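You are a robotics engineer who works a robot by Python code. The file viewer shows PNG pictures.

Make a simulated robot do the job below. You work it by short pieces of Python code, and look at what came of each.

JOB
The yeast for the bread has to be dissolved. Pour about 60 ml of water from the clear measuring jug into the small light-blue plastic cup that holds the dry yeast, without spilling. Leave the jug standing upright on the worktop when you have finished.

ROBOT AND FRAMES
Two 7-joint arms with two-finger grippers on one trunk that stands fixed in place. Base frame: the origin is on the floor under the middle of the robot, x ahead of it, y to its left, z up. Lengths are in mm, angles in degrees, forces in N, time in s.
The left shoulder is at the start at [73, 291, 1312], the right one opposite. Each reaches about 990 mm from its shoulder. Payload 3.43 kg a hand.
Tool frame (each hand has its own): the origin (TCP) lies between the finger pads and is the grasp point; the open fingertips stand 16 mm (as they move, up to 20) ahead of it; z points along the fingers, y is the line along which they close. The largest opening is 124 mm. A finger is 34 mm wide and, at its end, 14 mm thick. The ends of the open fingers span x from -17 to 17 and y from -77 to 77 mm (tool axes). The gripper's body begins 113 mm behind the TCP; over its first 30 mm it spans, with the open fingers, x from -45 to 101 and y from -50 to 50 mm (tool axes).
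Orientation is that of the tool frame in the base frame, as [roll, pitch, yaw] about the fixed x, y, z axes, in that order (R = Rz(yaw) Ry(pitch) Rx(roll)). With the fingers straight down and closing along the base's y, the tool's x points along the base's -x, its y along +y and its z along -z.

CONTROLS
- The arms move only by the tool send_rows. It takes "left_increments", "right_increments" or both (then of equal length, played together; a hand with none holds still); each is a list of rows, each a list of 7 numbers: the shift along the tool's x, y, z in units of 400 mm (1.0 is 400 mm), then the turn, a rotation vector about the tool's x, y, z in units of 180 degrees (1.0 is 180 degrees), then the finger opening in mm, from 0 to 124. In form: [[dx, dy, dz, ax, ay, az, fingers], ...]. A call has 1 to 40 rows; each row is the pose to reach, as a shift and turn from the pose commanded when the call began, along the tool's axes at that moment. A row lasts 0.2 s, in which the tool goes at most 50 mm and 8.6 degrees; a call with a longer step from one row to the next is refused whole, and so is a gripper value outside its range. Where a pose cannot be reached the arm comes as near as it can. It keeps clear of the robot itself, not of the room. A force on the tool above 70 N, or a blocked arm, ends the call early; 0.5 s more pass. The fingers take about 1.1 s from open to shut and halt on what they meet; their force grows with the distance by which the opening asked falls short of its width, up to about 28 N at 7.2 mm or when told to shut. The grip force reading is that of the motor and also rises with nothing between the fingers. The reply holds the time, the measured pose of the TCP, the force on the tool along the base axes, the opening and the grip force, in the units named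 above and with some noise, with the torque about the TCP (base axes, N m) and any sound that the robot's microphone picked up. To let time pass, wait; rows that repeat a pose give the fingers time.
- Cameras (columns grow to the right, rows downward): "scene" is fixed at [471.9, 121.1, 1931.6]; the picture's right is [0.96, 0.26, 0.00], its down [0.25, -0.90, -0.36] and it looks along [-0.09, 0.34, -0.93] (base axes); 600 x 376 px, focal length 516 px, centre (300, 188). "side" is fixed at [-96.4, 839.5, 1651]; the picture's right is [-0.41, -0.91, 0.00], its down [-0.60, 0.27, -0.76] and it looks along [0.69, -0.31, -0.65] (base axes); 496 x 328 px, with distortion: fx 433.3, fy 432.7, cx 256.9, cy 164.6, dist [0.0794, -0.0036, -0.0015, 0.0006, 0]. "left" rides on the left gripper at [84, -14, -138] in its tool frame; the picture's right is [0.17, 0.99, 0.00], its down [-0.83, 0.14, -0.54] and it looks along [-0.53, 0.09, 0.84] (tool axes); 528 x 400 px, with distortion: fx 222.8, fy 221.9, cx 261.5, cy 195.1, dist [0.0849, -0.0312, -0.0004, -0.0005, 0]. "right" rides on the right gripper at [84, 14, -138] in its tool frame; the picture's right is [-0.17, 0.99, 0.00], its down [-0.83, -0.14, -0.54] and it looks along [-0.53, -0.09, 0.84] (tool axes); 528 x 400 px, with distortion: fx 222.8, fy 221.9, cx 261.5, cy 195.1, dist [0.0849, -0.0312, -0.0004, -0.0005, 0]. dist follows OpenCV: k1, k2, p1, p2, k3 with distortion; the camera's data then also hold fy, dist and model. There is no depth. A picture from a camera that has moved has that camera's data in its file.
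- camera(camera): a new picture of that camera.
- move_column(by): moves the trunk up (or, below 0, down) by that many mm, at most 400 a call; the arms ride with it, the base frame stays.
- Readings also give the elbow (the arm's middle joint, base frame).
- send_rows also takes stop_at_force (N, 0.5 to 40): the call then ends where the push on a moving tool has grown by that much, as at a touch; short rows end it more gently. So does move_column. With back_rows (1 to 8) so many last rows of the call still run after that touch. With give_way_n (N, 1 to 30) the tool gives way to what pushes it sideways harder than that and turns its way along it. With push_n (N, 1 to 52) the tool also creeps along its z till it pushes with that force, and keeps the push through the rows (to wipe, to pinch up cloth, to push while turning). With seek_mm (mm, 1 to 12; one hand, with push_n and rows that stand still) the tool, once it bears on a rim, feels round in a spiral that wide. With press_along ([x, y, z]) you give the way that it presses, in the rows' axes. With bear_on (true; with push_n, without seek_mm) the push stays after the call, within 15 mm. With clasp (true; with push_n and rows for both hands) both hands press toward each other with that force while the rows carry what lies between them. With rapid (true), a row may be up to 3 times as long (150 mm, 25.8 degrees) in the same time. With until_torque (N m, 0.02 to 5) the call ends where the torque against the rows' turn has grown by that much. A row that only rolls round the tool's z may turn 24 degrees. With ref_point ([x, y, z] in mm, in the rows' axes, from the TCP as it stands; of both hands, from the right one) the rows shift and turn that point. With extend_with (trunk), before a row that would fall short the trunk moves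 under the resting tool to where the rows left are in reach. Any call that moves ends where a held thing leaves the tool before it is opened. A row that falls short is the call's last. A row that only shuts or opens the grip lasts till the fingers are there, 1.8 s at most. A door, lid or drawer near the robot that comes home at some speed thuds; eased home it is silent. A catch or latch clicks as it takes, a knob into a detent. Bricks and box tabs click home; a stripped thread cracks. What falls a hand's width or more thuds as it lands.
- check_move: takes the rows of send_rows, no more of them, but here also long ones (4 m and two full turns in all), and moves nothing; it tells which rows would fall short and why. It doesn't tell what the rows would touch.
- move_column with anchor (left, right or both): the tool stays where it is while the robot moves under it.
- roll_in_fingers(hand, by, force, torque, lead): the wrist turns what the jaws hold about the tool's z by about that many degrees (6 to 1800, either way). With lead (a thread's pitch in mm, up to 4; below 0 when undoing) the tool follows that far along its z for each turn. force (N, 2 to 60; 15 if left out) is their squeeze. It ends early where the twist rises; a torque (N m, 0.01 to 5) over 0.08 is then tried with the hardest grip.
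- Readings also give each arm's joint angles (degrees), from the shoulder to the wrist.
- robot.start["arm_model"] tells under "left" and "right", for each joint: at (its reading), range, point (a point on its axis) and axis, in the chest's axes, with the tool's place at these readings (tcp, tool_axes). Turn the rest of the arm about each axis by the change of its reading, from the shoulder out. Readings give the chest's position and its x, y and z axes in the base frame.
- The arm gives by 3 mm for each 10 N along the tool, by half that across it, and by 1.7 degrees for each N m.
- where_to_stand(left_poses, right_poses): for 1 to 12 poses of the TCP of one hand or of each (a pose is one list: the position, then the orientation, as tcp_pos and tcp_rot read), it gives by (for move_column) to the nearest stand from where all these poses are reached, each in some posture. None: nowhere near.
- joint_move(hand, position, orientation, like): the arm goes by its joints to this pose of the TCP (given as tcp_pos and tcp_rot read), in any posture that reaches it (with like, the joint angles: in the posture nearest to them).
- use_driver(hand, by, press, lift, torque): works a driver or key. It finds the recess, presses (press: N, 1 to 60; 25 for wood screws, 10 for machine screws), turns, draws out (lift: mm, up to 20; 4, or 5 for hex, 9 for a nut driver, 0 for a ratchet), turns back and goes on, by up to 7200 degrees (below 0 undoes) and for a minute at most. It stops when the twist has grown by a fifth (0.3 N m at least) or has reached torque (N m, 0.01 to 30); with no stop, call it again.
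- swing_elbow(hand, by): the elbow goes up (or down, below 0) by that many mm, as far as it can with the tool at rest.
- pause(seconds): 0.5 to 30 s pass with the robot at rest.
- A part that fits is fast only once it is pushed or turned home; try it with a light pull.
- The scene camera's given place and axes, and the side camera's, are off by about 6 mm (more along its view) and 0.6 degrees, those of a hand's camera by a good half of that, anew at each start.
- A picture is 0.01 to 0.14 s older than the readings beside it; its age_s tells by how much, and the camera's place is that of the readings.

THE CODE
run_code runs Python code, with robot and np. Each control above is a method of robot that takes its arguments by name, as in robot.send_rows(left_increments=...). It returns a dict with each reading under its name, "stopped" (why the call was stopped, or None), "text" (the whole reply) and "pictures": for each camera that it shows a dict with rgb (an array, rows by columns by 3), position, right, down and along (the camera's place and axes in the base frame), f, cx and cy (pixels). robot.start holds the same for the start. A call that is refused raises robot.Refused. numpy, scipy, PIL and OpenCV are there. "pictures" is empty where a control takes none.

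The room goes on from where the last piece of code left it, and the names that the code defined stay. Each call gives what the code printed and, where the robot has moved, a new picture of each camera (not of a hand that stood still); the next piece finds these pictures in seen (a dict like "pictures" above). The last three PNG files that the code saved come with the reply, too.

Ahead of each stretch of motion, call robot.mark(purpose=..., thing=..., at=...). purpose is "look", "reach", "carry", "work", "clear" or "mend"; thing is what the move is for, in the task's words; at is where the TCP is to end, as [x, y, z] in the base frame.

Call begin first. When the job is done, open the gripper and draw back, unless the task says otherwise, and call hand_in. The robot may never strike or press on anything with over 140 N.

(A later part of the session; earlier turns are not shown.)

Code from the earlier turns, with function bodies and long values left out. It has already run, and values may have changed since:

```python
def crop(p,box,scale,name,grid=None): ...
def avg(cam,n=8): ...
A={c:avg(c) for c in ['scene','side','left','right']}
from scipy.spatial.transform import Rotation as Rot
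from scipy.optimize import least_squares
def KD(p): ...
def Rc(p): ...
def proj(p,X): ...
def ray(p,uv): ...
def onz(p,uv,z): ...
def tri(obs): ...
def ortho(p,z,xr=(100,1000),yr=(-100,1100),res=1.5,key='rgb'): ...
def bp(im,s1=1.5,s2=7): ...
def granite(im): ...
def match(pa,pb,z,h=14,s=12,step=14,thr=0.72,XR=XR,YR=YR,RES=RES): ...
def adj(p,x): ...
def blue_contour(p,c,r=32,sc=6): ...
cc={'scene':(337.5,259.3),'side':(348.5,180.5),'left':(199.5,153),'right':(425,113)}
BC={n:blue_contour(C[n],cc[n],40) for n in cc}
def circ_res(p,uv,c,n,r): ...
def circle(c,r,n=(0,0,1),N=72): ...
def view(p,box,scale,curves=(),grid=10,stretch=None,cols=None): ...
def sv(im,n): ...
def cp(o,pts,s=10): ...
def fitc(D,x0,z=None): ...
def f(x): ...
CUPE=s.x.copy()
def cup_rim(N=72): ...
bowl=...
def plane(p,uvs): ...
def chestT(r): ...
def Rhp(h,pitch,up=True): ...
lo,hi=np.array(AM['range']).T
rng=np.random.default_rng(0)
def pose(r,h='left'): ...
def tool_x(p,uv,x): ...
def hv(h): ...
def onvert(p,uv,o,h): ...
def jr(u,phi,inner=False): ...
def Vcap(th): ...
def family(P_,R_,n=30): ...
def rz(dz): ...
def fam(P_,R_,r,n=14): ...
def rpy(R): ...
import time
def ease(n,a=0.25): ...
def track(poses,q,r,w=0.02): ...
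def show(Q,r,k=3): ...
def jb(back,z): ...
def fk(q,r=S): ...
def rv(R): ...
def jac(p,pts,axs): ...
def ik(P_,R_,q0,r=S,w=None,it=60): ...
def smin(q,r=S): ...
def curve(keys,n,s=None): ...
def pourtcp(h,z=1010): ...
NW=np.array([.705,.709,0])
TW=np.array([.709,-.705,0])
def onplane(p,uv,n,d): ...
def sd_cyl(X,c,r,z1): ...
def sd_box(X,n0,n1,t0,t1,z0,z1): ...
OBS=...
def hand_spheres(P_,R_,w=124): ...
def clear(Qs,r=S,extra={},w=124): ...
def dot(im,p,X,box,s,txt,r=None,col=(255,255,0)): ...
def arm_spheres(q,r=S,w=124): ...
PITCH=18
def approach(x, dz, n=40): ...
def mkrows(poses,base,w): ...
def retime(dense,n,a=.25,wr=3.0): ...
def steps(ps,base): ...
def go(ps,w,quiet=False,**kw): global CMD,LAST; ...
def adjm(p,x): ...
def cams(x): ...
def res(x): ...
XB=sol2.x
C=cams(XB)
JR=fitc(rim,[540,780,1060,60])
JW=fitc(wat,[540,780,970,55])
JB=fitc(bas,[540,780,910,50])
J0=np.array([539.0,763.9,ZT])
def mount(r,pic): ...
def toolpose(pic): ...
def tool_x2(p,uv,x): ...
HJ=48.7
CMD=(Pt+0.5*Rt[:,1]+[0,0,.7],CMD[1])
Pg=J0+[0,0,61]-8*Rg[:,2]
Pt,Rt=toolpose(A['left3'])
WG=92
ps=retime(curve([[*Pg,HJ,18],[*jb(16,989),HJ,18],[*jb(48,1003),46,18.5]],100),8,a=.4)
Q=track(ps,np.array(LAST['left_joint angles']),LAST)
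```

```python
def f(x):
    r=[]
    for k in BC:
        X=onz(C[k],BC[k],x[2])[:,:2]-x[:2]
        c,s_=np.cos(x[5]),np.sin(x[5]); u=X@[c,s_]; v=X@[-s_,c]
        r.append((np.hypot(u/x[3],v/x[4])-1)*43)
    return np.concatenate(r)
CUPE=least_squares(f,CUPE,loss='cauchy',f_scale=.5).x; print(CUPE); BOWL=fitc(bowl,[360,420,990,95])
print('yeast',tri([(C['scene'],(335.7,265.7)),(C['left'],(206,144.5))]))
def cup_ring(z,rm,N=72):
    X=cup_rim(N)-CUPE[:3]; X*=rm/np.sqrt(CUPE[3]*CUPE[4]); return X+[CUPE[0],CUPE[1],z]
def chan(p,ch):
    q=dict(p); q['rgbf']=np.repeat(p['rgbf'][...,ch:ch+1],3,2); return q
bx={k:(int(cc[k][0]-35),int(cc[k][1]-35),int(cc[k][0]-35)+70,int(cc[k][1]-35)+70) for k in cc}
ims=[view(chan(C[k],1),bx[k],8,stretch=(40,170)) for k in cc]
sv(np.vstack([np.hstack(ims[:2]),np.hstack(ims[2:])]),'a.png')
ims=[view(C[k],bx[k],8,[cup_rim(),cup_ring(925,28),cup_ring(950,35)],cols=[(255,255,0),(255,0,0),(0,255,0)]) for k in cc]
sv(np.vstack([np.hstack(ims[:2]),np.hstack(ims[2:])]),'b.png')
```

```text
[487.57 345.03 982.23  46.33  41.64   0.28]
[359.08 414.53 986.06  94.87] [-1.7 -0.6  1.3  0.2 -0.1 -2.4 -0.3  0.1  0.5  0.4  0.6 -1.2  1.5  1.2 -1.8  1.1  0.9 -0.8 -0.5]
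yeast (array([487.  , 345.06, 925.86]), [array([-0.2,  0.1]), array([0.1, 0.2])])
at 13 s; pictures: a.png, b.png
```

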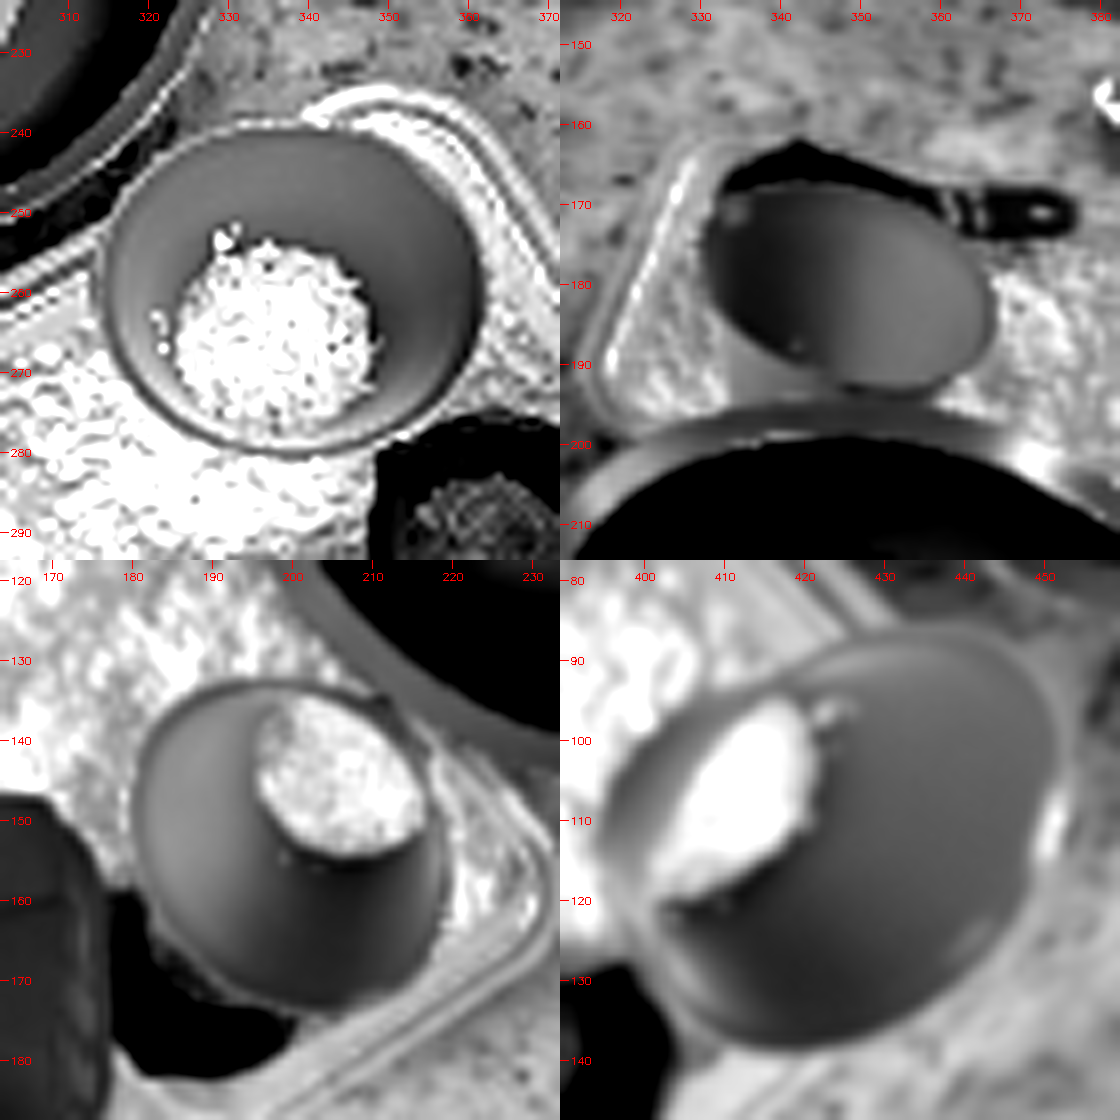

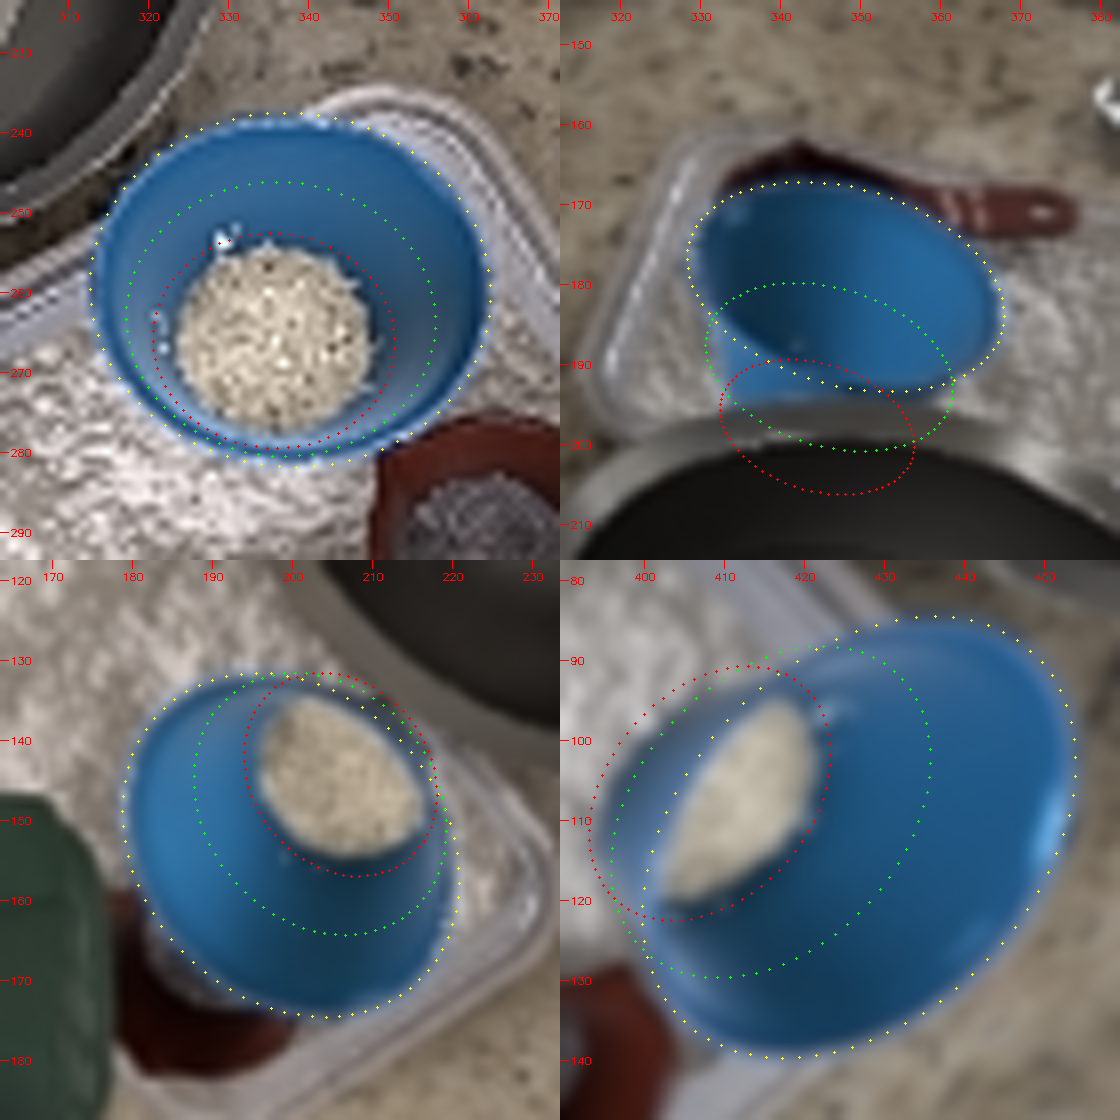

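```python
A['left5']=avg('left',4); C['left5']=adjm(A['left5'],XB[12:18])
Pt3,Rt3=toolpose(A['left3']); RJ0=Rot.from_euler('z',HJ,degrees=True).as_matrix()
JT=Rt3.T@(J0+[0,0,.5]+.6*hv(HJ)-Pt3); RJT=Rt3.T@RJ0; print(JT,RJT)
LIP=np.array([70.5,0,145.2]); LIPT=JT+RJT@LIP; print('lip in tool',LIPT)
uu,ph=np.meshgrid(np.linspace(0,145.2,30),np.linspace(-np.pi,np.pi,73)); uu=uu.ravel(); ph=ph.ravel()
rr=48.9+11*uu/145.2+np.clip((uu-45)/100,0,1)*11*np.clip(1-abs(ph)/np.radians(30),0,1)
JP=np.vstack([np.c_[rr*np.cos(ph),rr*np.sin(ph),uu],[[-102,0,u] for u in range(25,138,8)]])
def jugw(ps_,X=JP): return ps_[0]+(JT+X@RJT.T)@ps_[1].T
X=onz(C['scene'],cp((255,220),[(560,88),(650,130),(830,440),(800,520),(300,805),(210,760),(48,440),(80,355)],6),948); print(X@NW,X@TW)
OBS['tub']=lambda X:sd_box(X,440,665,55,215,0,958)
OBS['cup']=lambda X:sd_cyl(X,CUPE,43,982.5)
def jclear(ps_):
    return {k:round(min(f_(jugw(p_)).min() for p_ in ps_)) for k,f_ in OBS.items() if k not in('cab','knobs','jar','scale')}
HP=-102
def pourpose(tilt,z,back=17,side=0,h=None):
    h=HP if h is None else h
    R_=Rhp(h,PITCH+tilt); L=np.r_[CUPE[:2],z]-back*hv(h)+side*hv(h+90); return L-R_@LIPT,R_
for t_,z in [(42,1022),(46,1013),(50,1004),(53,1002),(56,1001)]: print(t_,pourpose(t_,z)[0],jclear([pourpose(t_,z)]))
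PP=pourpose(44,1020,22)
K2=[[*CMD[0],46,18.5],[482,690,1012,27,20],[476,650,1020,0,24],[484,615,1027,-27,29],[496,578,1030,-55,35],[510,535,1026,-82,45],[*PP[0],HP,PITCH+44]]
ps=retime(curve(K2,200),36,a=.22)
Q=track(ps,np.array(LAST['left_joint angles']),LAST); print(steps(ps,CMD),clear(Q,LAST,w=113),jclear(ps),abs(np.diff(Q[:,:7],axis=0)).max(0)); show(Q,LAST,3)
print(robot.check_move(left_increments=mkrows(ps+[pourpose(50,1004),pourpose(58,1001)],CMD,WG))['text'])
Pt5,Rt5=toolpose(A['left5'])
sv(view(C['left5'],(120,5,440,370),3,[jugw((Pt5,Rt5),JP[:len(uu)][uu>145]),jugw((Pt5,Rt5),circle((0,0,4),48.9))],grid=20,stretch=(20,160)),'a.png')
```

```text
[-58.66   0.41  26.24] [[ 0.31  0.    0.95]
 [ 0.01 -1.   -0.  ]
 [ 0.95  0.01 -0.31]]
lip in tool [101.29   0.75  47.85]
[637.35 655.41 651.55 629.98 453.5  436.28 438.81 460.11] [ 63.59  89.95 202.31 218.38 215.25 190.65  82.03  63.49]
42 [ 515.05  470.71 1012.79] {'top': 19, 'wall': 219, 'bag': 93, 'crock': 254, 'bowl': 16, 'cup': 15, 'tub': 6}
46 [ 515.13  471.07 1011.6 ] {'top': 18, 'wall': 221, 'bag': 95, 'crock': 256, 'bowl': 15, 'cup': 11, 'tub': 5}
50 [ 515.09  470.9  1010.42] {'top': 18, 'wall': 224, 'bag': 98, 'crock': 258, 'bowl': 13, 'cup': 6, 'tub': 4}
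53 [ 514.99  470.42 1014.26] {'top': 22, 'wall': 226, 'bag': 100, 'crock': 261, 'bowl': 14, 'cup': 6, 'tub': 6}
56 [ 514.82  469.64 1019.07] {'top': 28, 'wall': 226, 'bag': 100, 'crock': 262, 'bowl': 16, 'cup': 6, 'tub': 10}
(np.float64(10.27589915304021), np.float64(5.521673750318687)) {'top': 75, 'wall': 105, 'cab': 9, 'bag': 32, 'crock': 23, 'bowl': 21, 'scale': 105, 'cup': 90, 'jar': 172, 'knobs': 58, 'tub': 71} {'top': 21, 'wall': 48, 'bag': 20, 'crock': 35, 'bowl': 19, 'cup': 18, 'tub': 10} [3.61 4.24 4.3  2.77 8.78 6.4  6.23]
[ 21.  89. -43. 115.  43. -64. -97.   0.] tcp [ 506.  727. 1003.] el [  93.  675. 1280.] j5 [ 267.  585. 1084.]
[ 17.  94. -47. 117.  47. -58. -95.   0.] tcp [ 495.  714. 1007.] el [  95.  676. 1314.] j5 [ 241.  592. 1094.]
[ 13. 102. -53. 120.  53. -44. -92.   0.] tcp [ 482.  690. 1012.] el [ 105.  672. 1365.] j5 [ 202.  610. 1114.]
[ 10. 109. -58. 118.  55. -25. -89.   0.] tcp [ 477.  665. 1017.] el [ 116.  663. 1406.] j5 [ 182.  642. 1138.]
[  8. 113. -59. 112.  54.  -6. -87.   0.] tcp [ 477.  643. 1022.] el [ 127.  655. 1429.] j5 [ 184.  678. 1159.]
[  6. 115. -55. 105.  51.  12. -86.   0.] tcp [ 482.  622. 1026.] el [ 138.  651. 1437.] j5 [ 209.  711. 1176.]
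[  1. 115. -46.  96.  48.  29. -87.   0.] tcp [ 488.  601. 1029.] el [ 154.  649. 1434.] j5 [ 250.  736. 1190.]
[ -7. 116. -34.  89.  44.  44. -91.   0.] tcp [ 495.  580. 1030.] el [ 180.  644. 1428.] j5 [ 304.  747. 1202.]
[-18. 121. -23.  82.  42.  55. -95.   0.] tcp [ 504.  557. 1029.] el [ 224.  627. 1428.] j5 [ 364.  741. 1218.]
[ -24.  130.  -20.   80.   42.   60. -100.    0.] tcp [ 511.  531. 1026.] el [ 277.  593. 1442.] j5 [ 422.  712. 1239.]
[ -26.  142.  -24.   84.   42.   56. -107.    0.] tcp [ 514.  502. 1020.] el [ 326.  536. 1472.] j5 [ 464.  660. 1267.]
[ -23.  147.  -20.   90.   25.   53. -120.    0.] tcp [ 516.  480. 1016.] el [ 332.  510. 1498.] j5 [ 483.  605. 1287.]
[ -22.  147.  -17.   92.   19.   52. -124.    0.] tcp [ 516.  476. 1015.] el [ 329.  509. 1503.] j5 [ 487.  591. 1291.]
every row is in reach
at 13 s; pictures: scene, side, a.png
```

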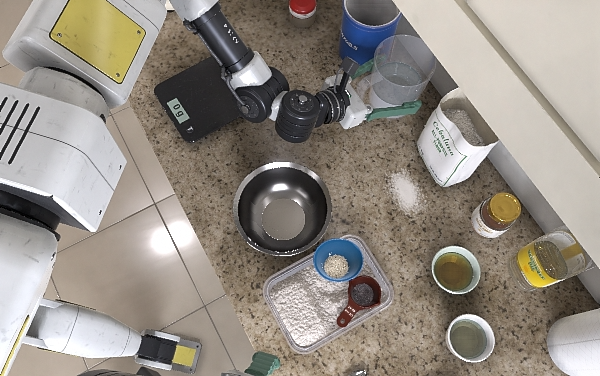

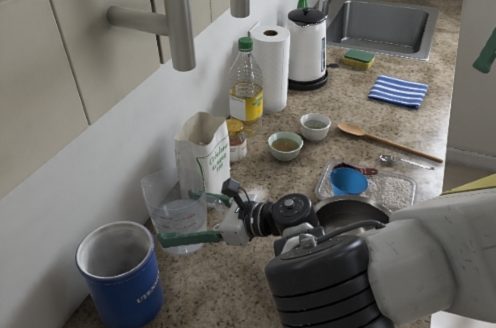

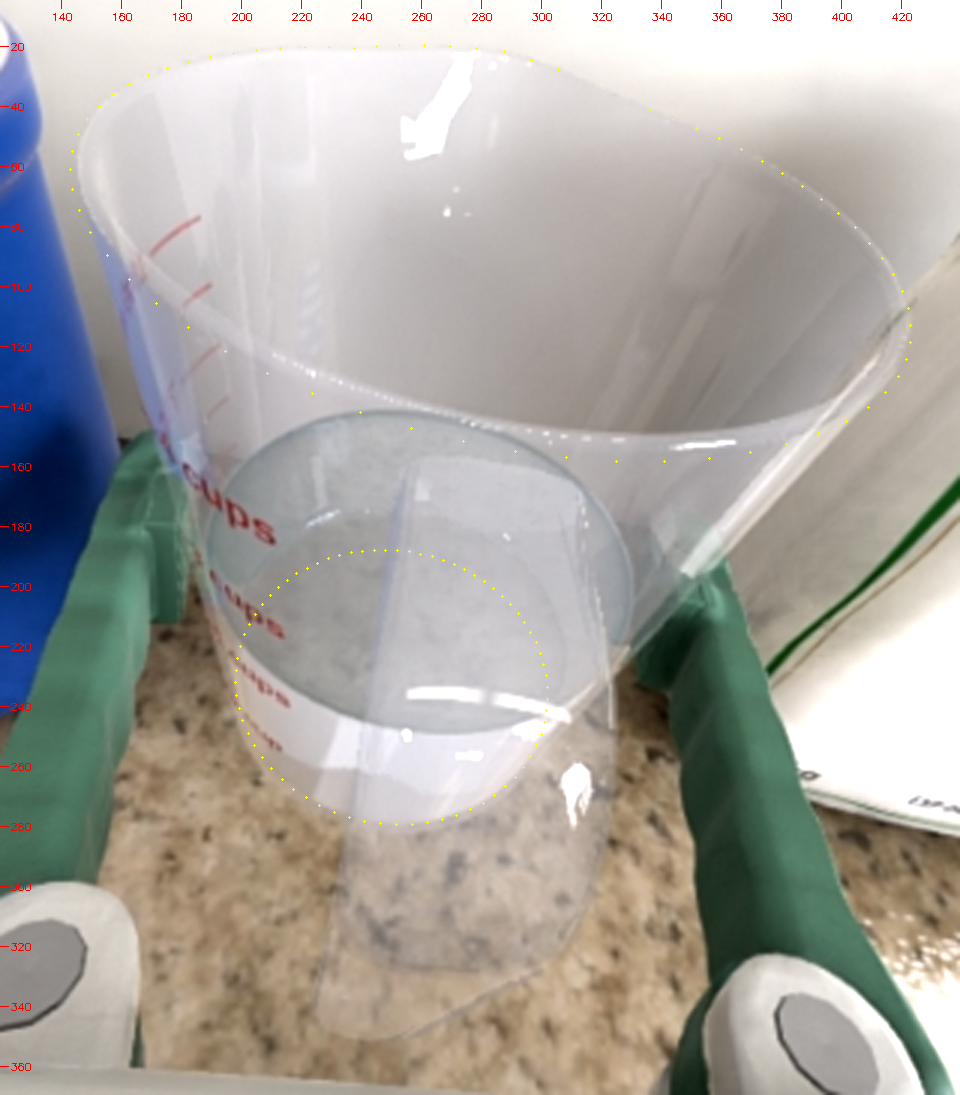

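```python
n1,d1=plane(C['scene'],cp((0,0),[(785,0),(1199,532)],2)); n2,d2=plane(C['side'],cp((0,0),[(0,497),(575,15)],2.5))
dr=np.cross(n1,n2); dr/=np.linalg.norm(dr); X=np.linalg.solve(np.array([n1,n2,dr]),[d1,d2,dr@JR[:3]]); print('cab',X,X@NW,dr)
qn=np.array(LAST['left_joint angles']); p,R,pts,axs=fk(qn,LAST)
sd=dict(C['side']); sd['rgbf']=seen['side']['rgb'].astype(float)
sv(view(sd,(200,150,496,328),3.5,[circle(pts[3]+axs[3]*k,52,axs[3],60) for k in (-52,52)],grid=20,stretch=(0,170)),'a.png')
sc=dict(C['scene']); sc['rgbf']=seen['scene']['rgb'].astype(float)
fd=(pts[4]-pts[3])/np.linalg.norm(pts[4]-pts[3])
sv(view(sc,(100,0,400,170),3.5,[circle(pts[3]+fd*k,35,fd,30) for k in (120,160,200,240)],grid=20,stretch=(0,200)),'b.png')
def cabclear(q,r):
    p,R,pts,axs=fk(q,r); fd=pts[4]-pts[3]
    E=np.vstack([circle(pts[3]+axs[3]*k,54,axs[3],24) for k in (-54,0,54)])
    F=pts[3]+np.outer(np.linspace(.2,1,9),fd)
    return min(OBS['cab'](E).min(),OBS['cab'](F).min()-45)
print([round(cabclear(q,LAST)) for q in Q])
out=[]; t0=time.time()
while time.time()-t0<40:
    K=np.array(K2,float); K[1:-1]+=rng.normal(0,1,(5,5))*[8,8,6,5,2]+np.outer([.5,1,1,1,.6],rng.normal(0,1,5)*[20,25,25,12,6])
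    if K[:,4].max()>PITCH+44 or (np.diff(K[:,3])>0).any() or (np.diff(K[:,1])>0).any(): continue
    ps_=retime(curve(K,60),30,a=.22); Q_=track(ps_,qn,LAST)
    if Q_[:,7].max()>2: continue
    out.append((min(cabclear(q,LAST) for q in Q_[18::2]),K,Q_,ps_))
out.sort(key=lambda a:-a[0]); print(len(out))
for cb,K,Q_,ps_ in out[:10]: print(round(cb),Q_[-1].round(0),jclear(ps_),clear(Q_,LAST,w=113)['crock'])
```

```text
cab [ 362.24  583.28 1521.15] 668.9261269029556 [ 0.71 -0.7  -0.  ]
[190, 183, 172, 158, 142, 126, 113, 100, 90, 82, 75, 70, 67, 63, 60, 58, 56, 54, 53, 51, 49, 47, 44, 40, 37, 33, 29, 24, 19, 17, 17, 12, 13, 13, 15, 15]
2764
94 [ 135.   64. -119.   83.  -74.   37. -172.    0.] {'top': -31, 'wall': 48, 'bag': 10, 'crock': 28, 'bowl': 18, 'cup': 18, 'tub': 10} -43
92 [ 135.   64. -120.   83.  -74.   37. -172.    0.] {'top': 7, 'wall': 49, 'bag': 28, 'crock': 36, 'bowl': 19, 'cup': 18, 'tub': 10} -13
91 [ 135.   64. -120.   83.  -74.   37. -172.    0.] {'top': 4, 'wall': 49, 'bag': 15, 'crock': 34, 'bowl': 19, 'cup': 18, 'tub': 10} 7
86 [ 136.   63. -122.   84.  -73.   38. -171.    0.] {'top': -2, 'wall': 49, 'bag': -11, 'crock': 36, 'bowl': 19, 'cup': 18, 'tub': 10} 23
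84 [ 137.   63. -123.   84.  -72.   38. -171.    0.] {'top': 19, 'wall': 47, 'bag': 9, 'crock': 37, 'bowl': 19, 'cup': 18, 'tub': 10} 24
81 [ 138.   63. -125.   84.  -71.   39. -171.    0.] {'top': 8, 'wall': 47, 'bag': 17, 'crock': 36, 'bowl': 19, 'cup': 18, 'tub': 10} -28
80 [ 138.   63. -125.   84.  -71.   39. -171.    0.] {'top': 3, 'wall': 48, 'bag': 11, 'crock': 36, 'bowl': 19, 'cup': 18, 'tub': 10} 20
78 [ 139.   63. -126.   84.  -71.   39. -170.    0.] {'top': 4, 'wall': 48, 'bag': 13, 'crock': 36, 'bowl': 19, 'cup': 18, 'tub': 10} -33
77 [ 139.   63. -127.   84.  -70.   39. -170.    0.] {'top': 9, 'wall': 48, 'bag': 41, 'crock': 36, 'bowl': 19, 'cup': 18, 'tub': 10} -19
70 [ 141.   62. -130.   85.  -68.   40. -169.    0.] {'top': 21, 'wall': 48, 'bag': 10, 'crock': 36, 'bowl': 19, 'cup': 18, 'tub': 10} -15
at 13 s; pictures: a.png, b.png
```

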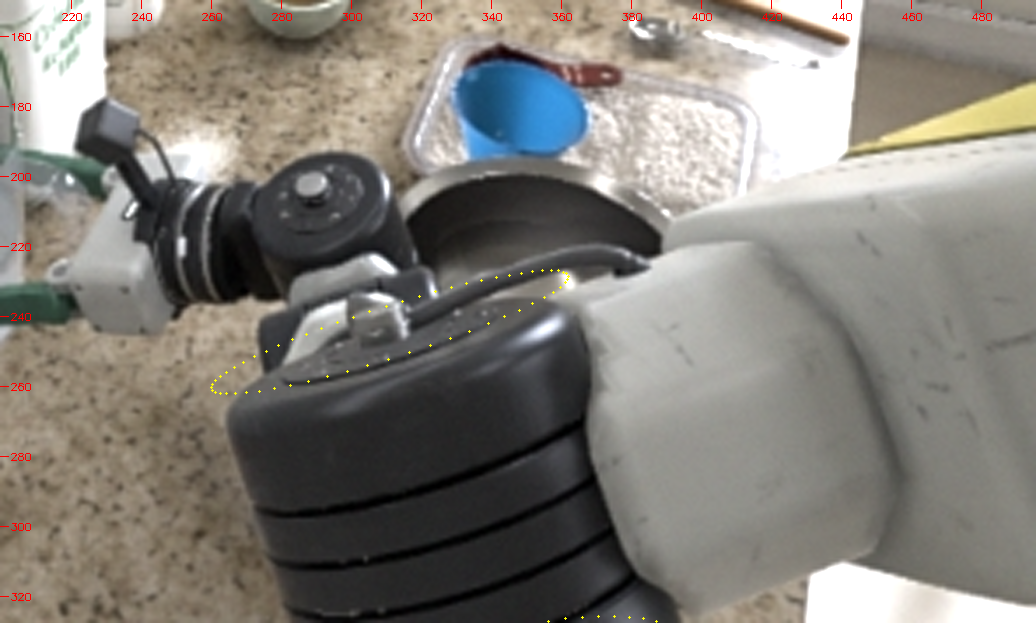

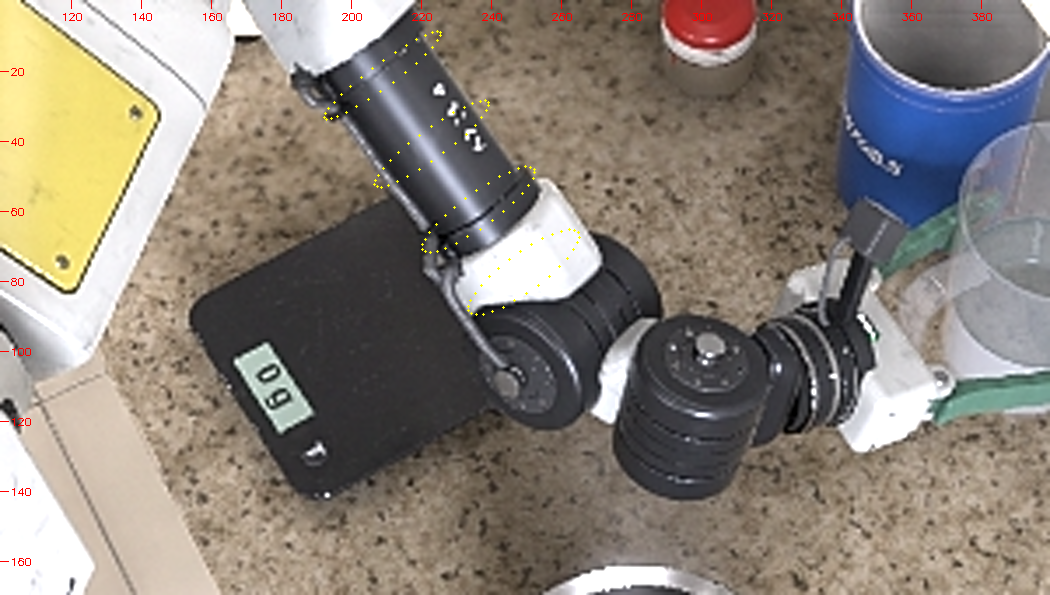

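```python
good=[]
for cb,K,Q_,ps_ in out:
    mg=np.minimum(Q_[:,:7]-lo,hi-Q_[:,:7]).min(); st=abs(np.diff(Q_[:,:7],axis=0)).max()
    if mg<6 or st>16: continue
    jc=jclear(ps_); jc.pop('tub')
    if min(jc.values())<16: continue
    ac=clear(Q_,LAST,w=113); ac.pop('cab')
    if min(ac.values())<16: continue
    good.append((cb,K,Q_,mg,st,min(jc.values()),min(ac.values())))
    if len(good)>=8: break
for cb,K,Q_,mg,st,a,b in good: print(round(cb),Q_[-1].round(0),round(mg),round(st),a,b,K[1:-1].round(0).tolist())
```

```text
at 13 s; pictures: none, as the robot has not moved
```

```python
JPs=JP[::7]
def evalK(K):
    if K[:,4].max()>K[-1,4] or (np.diff(K[:,3])>0).any() or (np.diff(K[:,1])>0).any() or (np.diff(K[:,4])<0).any(): return None
    ps_=retime(curve(K,60),30,a=.22); Q_=track(ps_,qn,LAST)
    if Q_[:,7].max()>2: return None
    cb=min(cabclear(q,LAST) for q in Q_[17::3])
    mg=np.minimum(Q_[:,:7]-lo,hi-Q_[:,:7]).min(); st=abs(np.diff(Q_[:,:7],axis=0)).max()
    X=np.vstack([jugw(p_,JPs) for p_ in ps_[:-4]]); jc=min(OBS[k](X).min() for k in ('top','bag','crock','bowl','cup'))
    Xs=[arm_spheres(q,LAST,113) for q in Q_[:-4:2]]; X=np.vstack([a for a,b in Xs]); rad=np.concatenate([b for a,b in Xs]); ac=min((OBS[k](X)-rad).min() for k in ('top','bag','crock','bowl'))
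    L=np.linalg.norm(np.diff(K[:,:3],axis=0),axis=1).sum(); D=np.diff(K*[1,1,1,3,3],axis=0); D/=np.linalg.norm(D,axis=1)[:,None]; bend=(np.diff(D,axis=0)**2).sum()
    cost=max(0,35-cb)+2*max(0,12-mg)+3*max(0,st-11)+2*max(0,22-jc)+2*max(0,22-ac)+.1*L+10*bend
    return cost,cb,mg,st,jc,ac,L,Q_
PP=pourpose(42,1026,24)
Kb=np.array(K2,float); Kb[-1]=[*PP[0],HP,PITCH+42]; eb=evalK(Kb); t0=time.time()
while time.time()-t0<50:
    K=Kb.copy(); s_=rng.choice([.2,.5,1.2]); K[1:-1]+=s_*(rng.normal(0,1,(5,5))*[5,5,4,3,1.5]+np.outer(np.sin(np.linspace(0,np.pi,7)[1:-1]),rng.normal(0,1,5)*[15,20,15,10,5]))
    e=evalK(K)
    if e and e[0]<eb[0]: Kb,eb=K,e
print(np.round(eb[:7],1)); print(Kb.round(0)); show(eb[7],LAST,3)
```

```text
[ 73.7  12.2   0.    7.6  22.1  23.1 258.1]
[[ 507.  728. 1003.   46.   18.]
 [ 495.  694. 1006.   26.   19.]
 [ 482.  648. 1010.   -4.   19.]
 [ 485.  622. 1011.  -22.   22.]
 [ 496.  577. 1013.  -51.   31.]
 [ 506.  530. 1014.  -75.   43.]
 [ 517.  478. 1017. -102.   60.]]
[ 21.  89. -43. 115.  43. -64. -97.   0.] tcp [ 507.  727. 1003.] el [  93.  675. 1280.] j5 [ 267.  586. 1084.]
[ 17.  95. -48. 117.  47. -53. -94.   0.] tcp [ 500.  709. 1004.] el [  96.  676. 1321.] j5 [ 235.  599. 1094.]
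[ 12. 102. -55. 116.  55. -32. -93.   0.] tcp [ 490.  680. 1007.] el [ 105.  672. 1364.] j5 [ 194.  630. 1106.]
[  9. 106. -58. 110.  58.  -9. -91.   0.] tcp [ 483.  652. 1009.] el [ 112.  669. 1383.] j5 [ 176.  670. 1114.]
[  7. 107. -55. 101.  55.  12. -89.   0.] tcp [ 485.  624. 1011.] el [ 120.  666. 1392.] j5 [ 197.  711. 1130.]
[  3. 108. -44.  94.  46.  32. -91.   0.] tcp [ 491.  596. 1012.] el [ 133.  664. 1395.] j5 [ 245.  737. 1153.]
[ -8. 112. -28.  88.  35.  47. -97.   0.] tcp [ 498.  567. 1013.] el [ 168.  654. 1403.] j5 [ 312.  739. 1182.]
[ -18.  122.  -19.   85.   32.   55. -103.    0.] tcp [ 505.  535. 1013.] el [ 230.  624. 1430.] j5 [ 381.  716. 1216.]
[ -23.  135.  -19.   86.   31.   56. -110.    0.] tcp [ 511.  504. 1015.] el [ 294.  570. 1463.] j5 [ 443.  669. 1253.]
[ -24.  146.  -21.   88.   31.   54. -116.    0.] tcp [ 516.  482. 1016.] el [ 333.  515. 1490.] j5 [ 479.  619. 1280.]
[ -23.  147.  -19.   90.   25.   54. -120.    0.] tcp [ 517.  478. 1017.] el [ 333.  509. 1497.] j5 [ 486.  604. 1286.]
at 13 s; pictures: none, as the robot has not moved
```

```python
Kb1,eb1=Kb,eb
st0=[]
for cb,K,Q_,ps_ in out[:400]:
    K=K.copy(); K[-1]=Kb1[-1]; e=evalK(K)
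    if e and e[2]>0: st0.append((e[0],K,e))
st0.sort(key=lambda a:a[0]); print([np.round(a[2][:7]) for a in st0[:5]])
best=[]
for c_,Kb,eb in st0[:3]:
    t0=time.time()
    while time.time()-t0<25:
        K=Kb.copy(); s_=rng.choice([.15,.4,1.0]); K[1:-1]+=s_*(rng.normal(0,1,(5,5))*[5,5,4,3,1.5]+np.outer(np.sin(np.linspace(0,np.pi,7)[1:-1]),rng.normal(0,1,5)*[15,20,15,10,5]))
        e=evalK(K)
        if e and e[0]<eb[0]: Kb,eb=K,e
    print(np.round(eb[:7],1)); best.append((eb[0],Kb,eb))
best.sort(key=lambda a:a[0]); _,Kb,eb=best[0]; print(Kb.round(0)); show(eb[7],LAST,3)
```

```text
[array([ 84.,  13.,   3.,   9.,  23.,  22., 307.]), array([ 96.,  13.,   9.,  14.,  14.,  24., 288.]), array([ 97.,  15.,   5.,   9.,   8.,  24., 267.]), array([ 98.,  13.,   3.,  12.,  12.,  23., 276.]), array([ 99.,  13.,   2.,   9.,  14.,  23., 297.])]
[ 58.7  15.9  12.2  11.3  22.1  23.3 287.6]
[ 53.4  16.5  11.5  10.   22.5  23.4 274.1]
[ 52.9  16.2  11.7  10.9  21.9  23.6 275.2]
[[ 507.  728. 1003.   46.   18.]
 [ 484.  678. 1004.   39.   29.]
 [ 465.  614. 1023.   28.   44.]
 [ 471.  576. 1032.    8.   52.]
 [ 494.  546. 1027.  -28.   58.]
 [ 507.  520. 1025.  -64.   58.]
 [ 517.  478. 1017. -102.   60.]]
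[ 21.  89. -43. 115.  42. -64. -96.   0.] tcp [ 506.  726. 1003.] el [  93.  675. 1282.] j5 [ 268.  585. 1087.]
[ 22.  98. -44. 122.  23. -64. -75.   0.] tcp [ 492.  697. 1004.] el [  98.  675. 1342.] j5 [ 263.  584. 1139.]
[ 28. 107. -42. 129.  -9. -55. -49.   0.] tcp [ 473.  649. 1011.] el [  94.  665. 1405.] j5 [ 271.  569. 1216.]
[ 30. 114. -37. 132. -21. -37. -44.   0.] tcp [ 466.  602. 1026.] el [  90.  651. 1453.] j5 [ 280.  558. 1274.]
[ 31. 117. -37. 128. -19. -16. -60.   0.] tcp [ 473.  571. 1032.] el [  84.  643. 1471.] j5 [ 289.  577. 1297.]
[ 27. 115. -31. 120. -20.   3. -79.   0.] tcp [ 488.  554. 1029.] el [  97.  646. 1464.] j5 [ 318.  603. 1302.]
[ 18. 114. -21. 111. -21.  19. -98.   0.] tcp [ 498.  538. 1027.] el [ 124.  647. 1454.] j5 [ 354.  623. 1301.]
[   2.  118.   -9.  102.  -20.   35. -116.    0.] tcp [ 506.  522. 1025.] el [ 174.  634. 1459.] j5 [ 400.  631. 1301.]
[ -12.  126.   -3.   95.  -16.   48. -130.    0.] tcp [ 512.  501. 1022.] el [ 238.  602. 1472.] j5 [ 453.  616. 1298.]
[ -19.  134.   -1.   91.  -13.   54. -139.    0.] tcp [ 516.  482. 1018.] el [ 283.  570. 1478.] j5 [ 490.  592. 1295.]
[ -20.  135.   -0.   90.  -12.   55. -141.    0.] tcp [ 517.  478. 1017.] el [ 292.  562. 1479.] j5 [ 497.  585. 1294.]
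at 13 s; pictures: none, as the robot has not moved
```

```python
PP=pourpose(42,1026,22)
K2=[[*CMD[0],46,18.5],[484,690,1011,29,20],[475,648,1019,3,25],[481,613,1026,-24,31],[494,577,1029,-53,38],[509,533,1026,-81,47],[*PP[0],HP,PITCH+42]]
ps=retime(curve(K2,200),34,a=.22)
Q=track(ps,qn,LAST); print(steps(ps,CMD),clear(Q,LAST,w=113),jclear(ps),Q[-1],min(cabclear(q,LAST) for q in Q))
t=robot.check_move(left_increments=mkrows(ps+[pourpose(50,1005),pourpose(58,1002)],CMD,WG))['text']; print(t)
if t.startswith('every') and min(jclear(ps).values())>8:
    robot.mark(purpose='carry',thing='clear measuring jug',at=[float(a) for a in PP[0]])
    r=go(ps,WG)
```

```text
(np.float64(10.834361188357848), np.float64(5.839489063464566)) {'top': 75, 'wall': 105, 'cab': 9, 'bag': 31, 'crock': 23, 'bowl': 23, 'scale': 105, 'cup': 90, 'jar': 186, 'knobs': 50, 'tub': 73} {'top': 23, 'wall': 48, 'bag': 20, 'crock': 36, 'bowl': 20, 'cup': 21, 'tub': 12} [ -23.05  147.    -19.03   89.96   24.76   53.87 -120.71    0.06] 11.861830145631334
every row is in reach
time_s: 20.1
left_tcp_pos: [516.1, 477.7, 1017.5]
left_tcp_rot: [179.7, -29.9, -101.9]
left_ft_force: [0.5, 0.2, -5.9]
left_wrist_torque: [-0.04, 0.01, 0.02]
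left_width: 113.2
left_gripper_force: 25.8
left_joint angles: [-22.6, 146.7, -18.7, 89.8, 23.8, 54.6, -120.9]
left_elbow: [330.5, 510.2, 1497.0]
left joints allow a turn about the tool's z of: [50.0, -340.0]
trunk travel left (down, up): [-467.0, 124.0]
chest position: [54.9, -0.2, 1321.9]
chest axes: [[0.8976, -0.0002, -0.4408], [0.0, 1.0, -0.0003], [0.4408, 0.0003, 0.8976]]
stopped None pos err [0.01 2.1  0.71] rot err [ 0.15  0.23 -0.05]
at 20 s; pictures: scene, left, side
```

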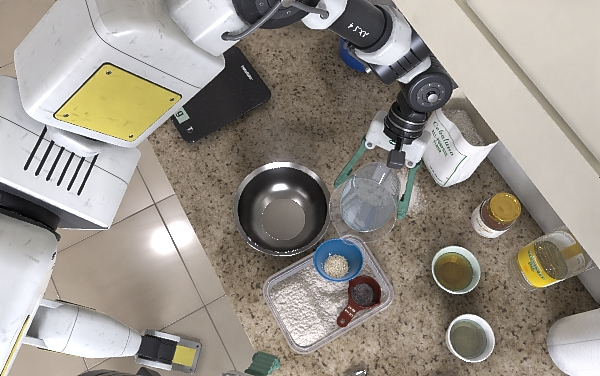

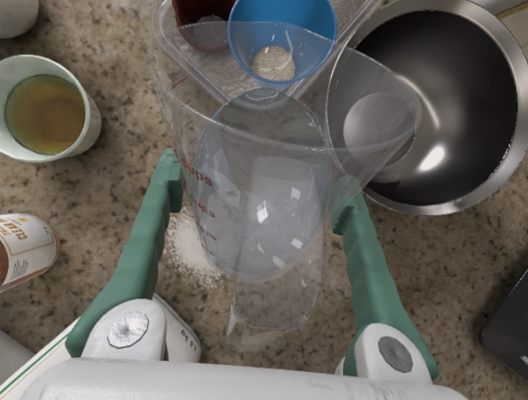

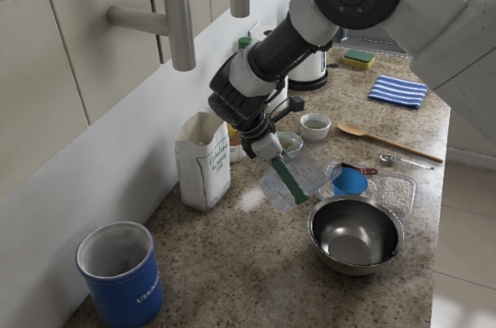

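```python
robot.mark(purpose='work',thing='pour water from the jug into the light-blue cup',at=[float(a) for a in pourpose(53,1004)[0]])
W0=[]
for i in range(2):
    r=robot.pause(seconds=1.0); W0.append(r['left_mean force']); print({k:v for k,v in r.items() if 'force' in k or 'torque' in k or k=='time_s'})
B={'left':adjm(avg('left',6),XB[12:18]),'scene':adj(avg('scene',6),XB[0:6]),'side':adj(avg('side',6),XB[6:12]),'right':avg('right',6)}
print(B['right']['position']-A['right']['position'])
for k in ('position','right','down','along'): B['right'][k]=C['right'][k]
Pt,Rt=toolpose(robot.camera(camera='left')['pictures']['left']); print(Pt-CMD[0],'lip',Pt+Rt@LIPT)
rimw=jugw((Pt,Rt),JP[:len(uu)][uu>145]); basw=jugw((Pt,Rt),circle((0,0,2),48.9)); frontw=jugw((Pt,Rt),JP[:len(uu)][abs(ph)<.01])
cv_=[rimw,basw,frontw,cup_rim(),cup_ring(925,24),cup_ring(946,31.5)]; cl=[(255,255,0)]*3+[(255,0,255),(255,0,0),(0,255,0)]
sv(view(B['left'],(180,0,380,160),5,cv_,cols=cl),'a.png')
sv(np.hstack([view(B['side'],(255,130,385,230),6,cv_,cols=cl),view(B['scene'],(305,190,405,290),6,cv_,cols=cl)]),'b.png')
sv(view(B['right'],(380,40,528,180),7,cv_,cols=cl),'c.png')
```

```text
{'time_s': 21.6, 'left_ft_force': [1.0, 0.6, -6.2], 'left_mean force': [-0.02, 0.12, -5.95], 'left_wrist_torque': [0.01, 0.01, 0.03], 'left_gripper_force': 26.3, 'right_ft_force': [-0.6, 0.4, -0.4], 'right_mean force': [0.2, 0.01, 0.2], 'right_wrist_torque': [0.01, 0.0, 0.0], 'right_gripper_force': 0.0}
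{'time_s': 22.6, 'left_ft_force': [0.3, -0.9, -6.3], 'left_mean force': [-0.19, 0.08, -6.06], 'left_wrist_torque': [0.0, -0.02, -0.01], 'left_gripper_force': 26.7, 'right_ft_force': [-0.4, -0.3, 0.9], 'right_mean force': [-0.01, -0.4, 0.08], 'right_wrist_torque': [-0.01, 0.0, -0.01], 'right_gripper_force': 0.0}
[0.  0.3 0.5]
[0.61 2.01 1.64] lip [ 493.27  368.46 1027.79]
at 23 s; pictures: scene, side, a.png, b.png, c.png
```

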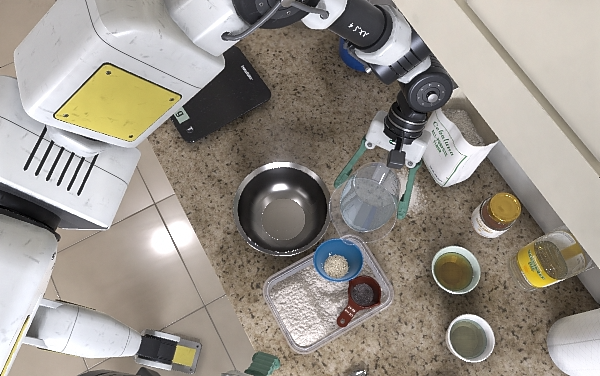

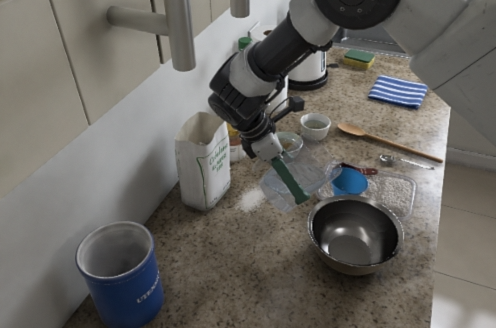

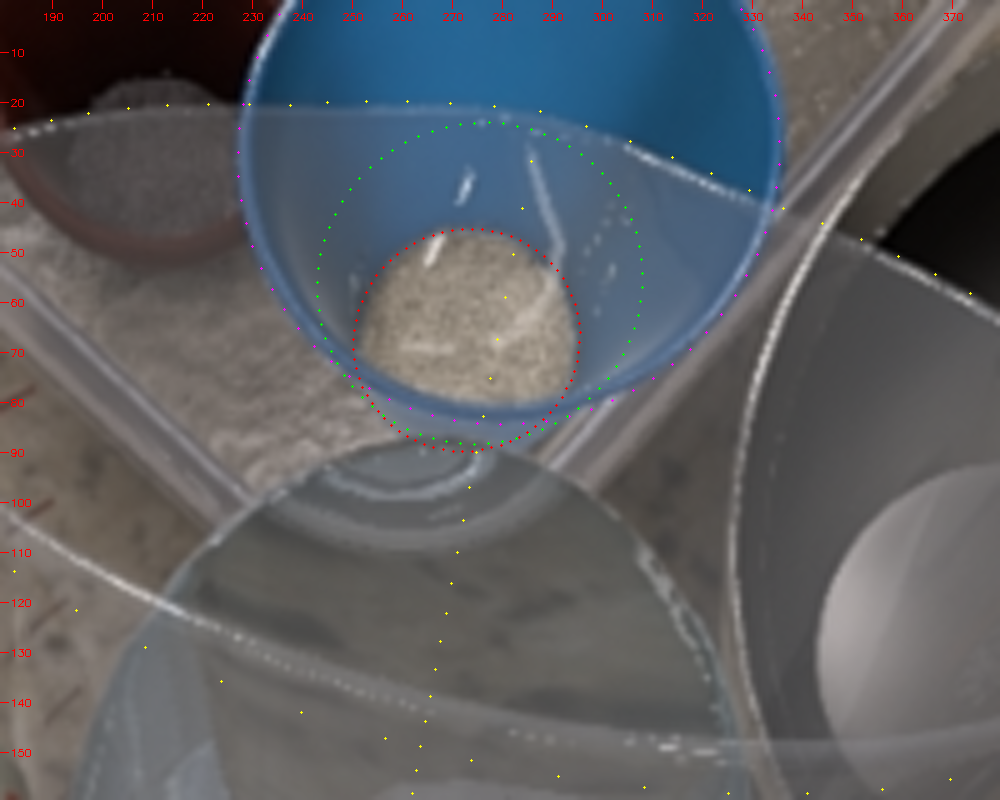

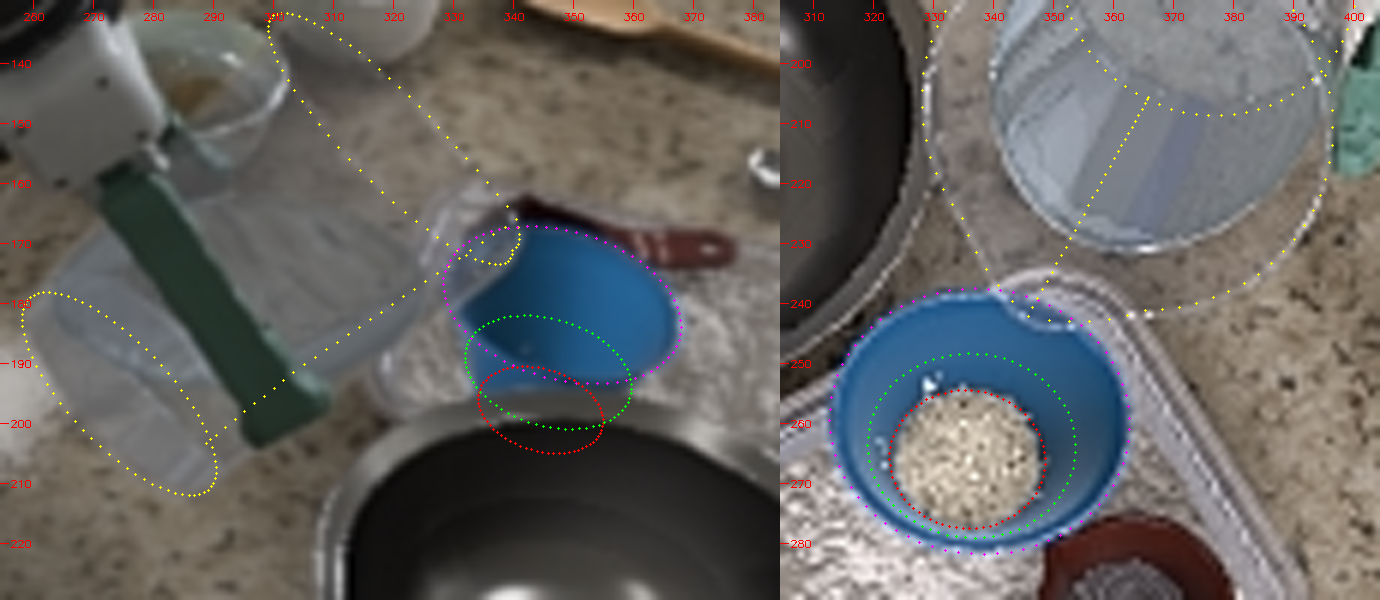

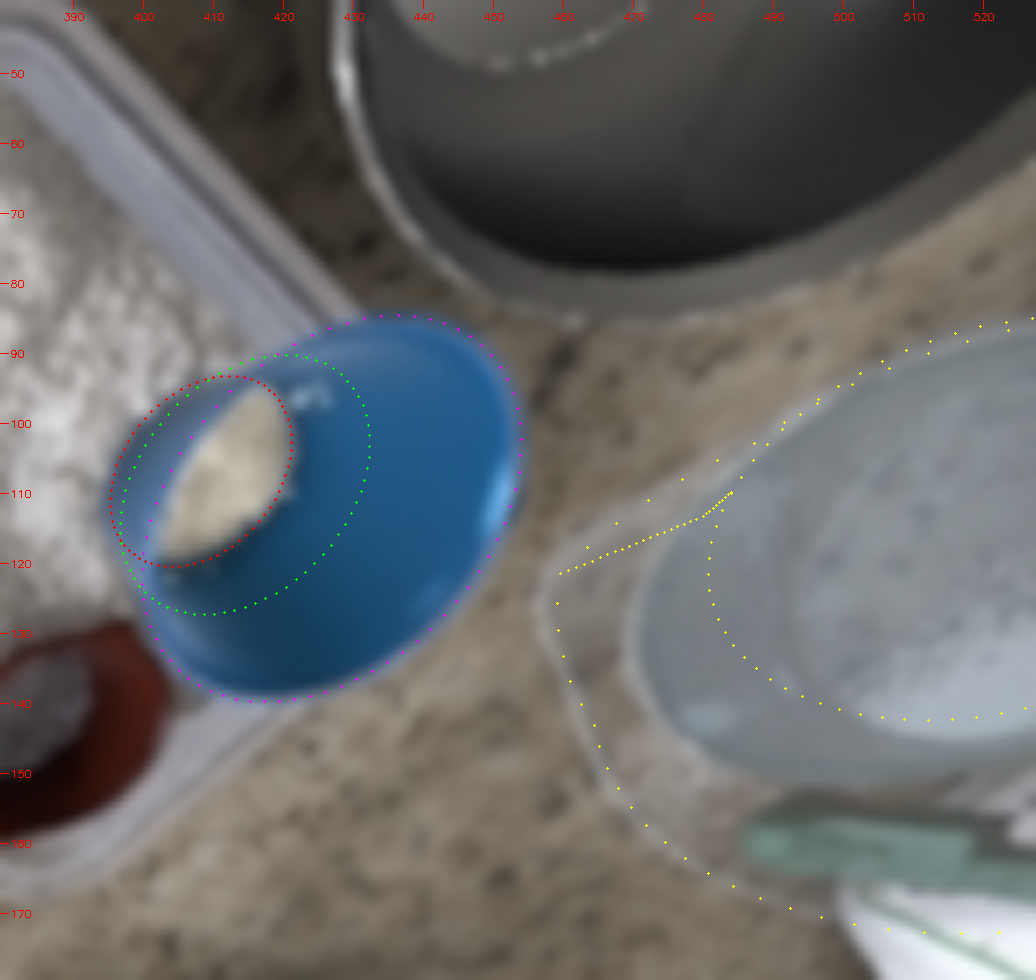

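```python
SIDE=-2
def zlip(t): return float(np.interp(t,[42,46,50,53,58],[1026,1015,1006,1003,1002]))
def blip(t): return float(np.interp(t,[42,48],[22,14]))
def pp(t): return pourpose(t,zlip(t),blip(t),float(np.interp(t,[42,48],[0,SIDE])))
for t_ in (46,49,51,53,56,58): print(t_,jclear([pp(t_)]))
TILT=42
def tilt_to(t1,n,hold=0,quiet=True):
    global TILT
    ts=list(TILT+(t1-TILT)*ease(n,.4))+[t1]*hold; TILT=t1
    r=go([pp(t) for t in ts],WG,quiet); print('t',r['time_s'],'tilt',t1,r['left_tcp_rot'],r['left_ft_force'],r['stopped'],[l for l in r['text'].split('\n') if 'sound' in l.lower()]); return r
def live(cam,pic=None):
    p=pic if pic is not None else robot.camera(camera=cam)['pictures'][cam]
    if cam=='left': return adjm(p,XB[12:18])
    return adj(p,XB[{'scene':0,'side':6,'right':18}[cam]:][:6])
def rcup(z): return float(np.interp(z,[918,925,982],[21,24,41.5]))
def look(rings=(935,946)):
    L={k:live(k) for k in ('left','right','scene')}
    cv_=[cup_ring(z,rcup(z),36) for z in rings]
    sv(view(L['left'],(205,0,355,130),6,cv_),'a.png')
    sv(np.hstack([view(L['right'],(385,70,495,160),7,cv_),view(L['scene'],(305,205,395,295),7,cv_)]),'b.png'); return L
robot.mark(purpose='work',thing='pour water from the jug into the light-blue cup',at=[float(a) for a in pp(53)[0]])
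tilt_to(49,8); L49=look()
```

```text
46 {'top': 20, 'wall': 222, 'bag': 96, 'crock': 255, 'bowl': 15, 'cup': 12, 'tub': 7}
49 {'top': 20, 'wall': 227, 'bag': 101, 'crock': 259, 'bowl': 12, 'cup': 7, 'tub': 4}
51 {'top': 21, 'wall': 229, 'bag': 103, 'crock': 261, 'bowl': 12, 'cup': 5, 'tub': 5}
53 {'top': 23, 'wall': 229, 'bag': 103, 'crock': 262, 'bowl': 12, 'cup': 5, 'tub': 6}
56 {'top': 30, 'wall': 229, 'bag': 103, 'crock': 264, 'bowl': 14, 'cup': 6, 'tub': 10}
58 {'top': 34, 'wall': 230, 'bag': 104, 'crock': 265, 'bowl': 15, 'cup': 7, 'tub': 13}
t 24.5 tilt 49 [179.9, -23.3, -102.0] [0.5, 0.0, -6.3] None []
at 25 s; pictures: scene, left, side, a.png, b.png
```

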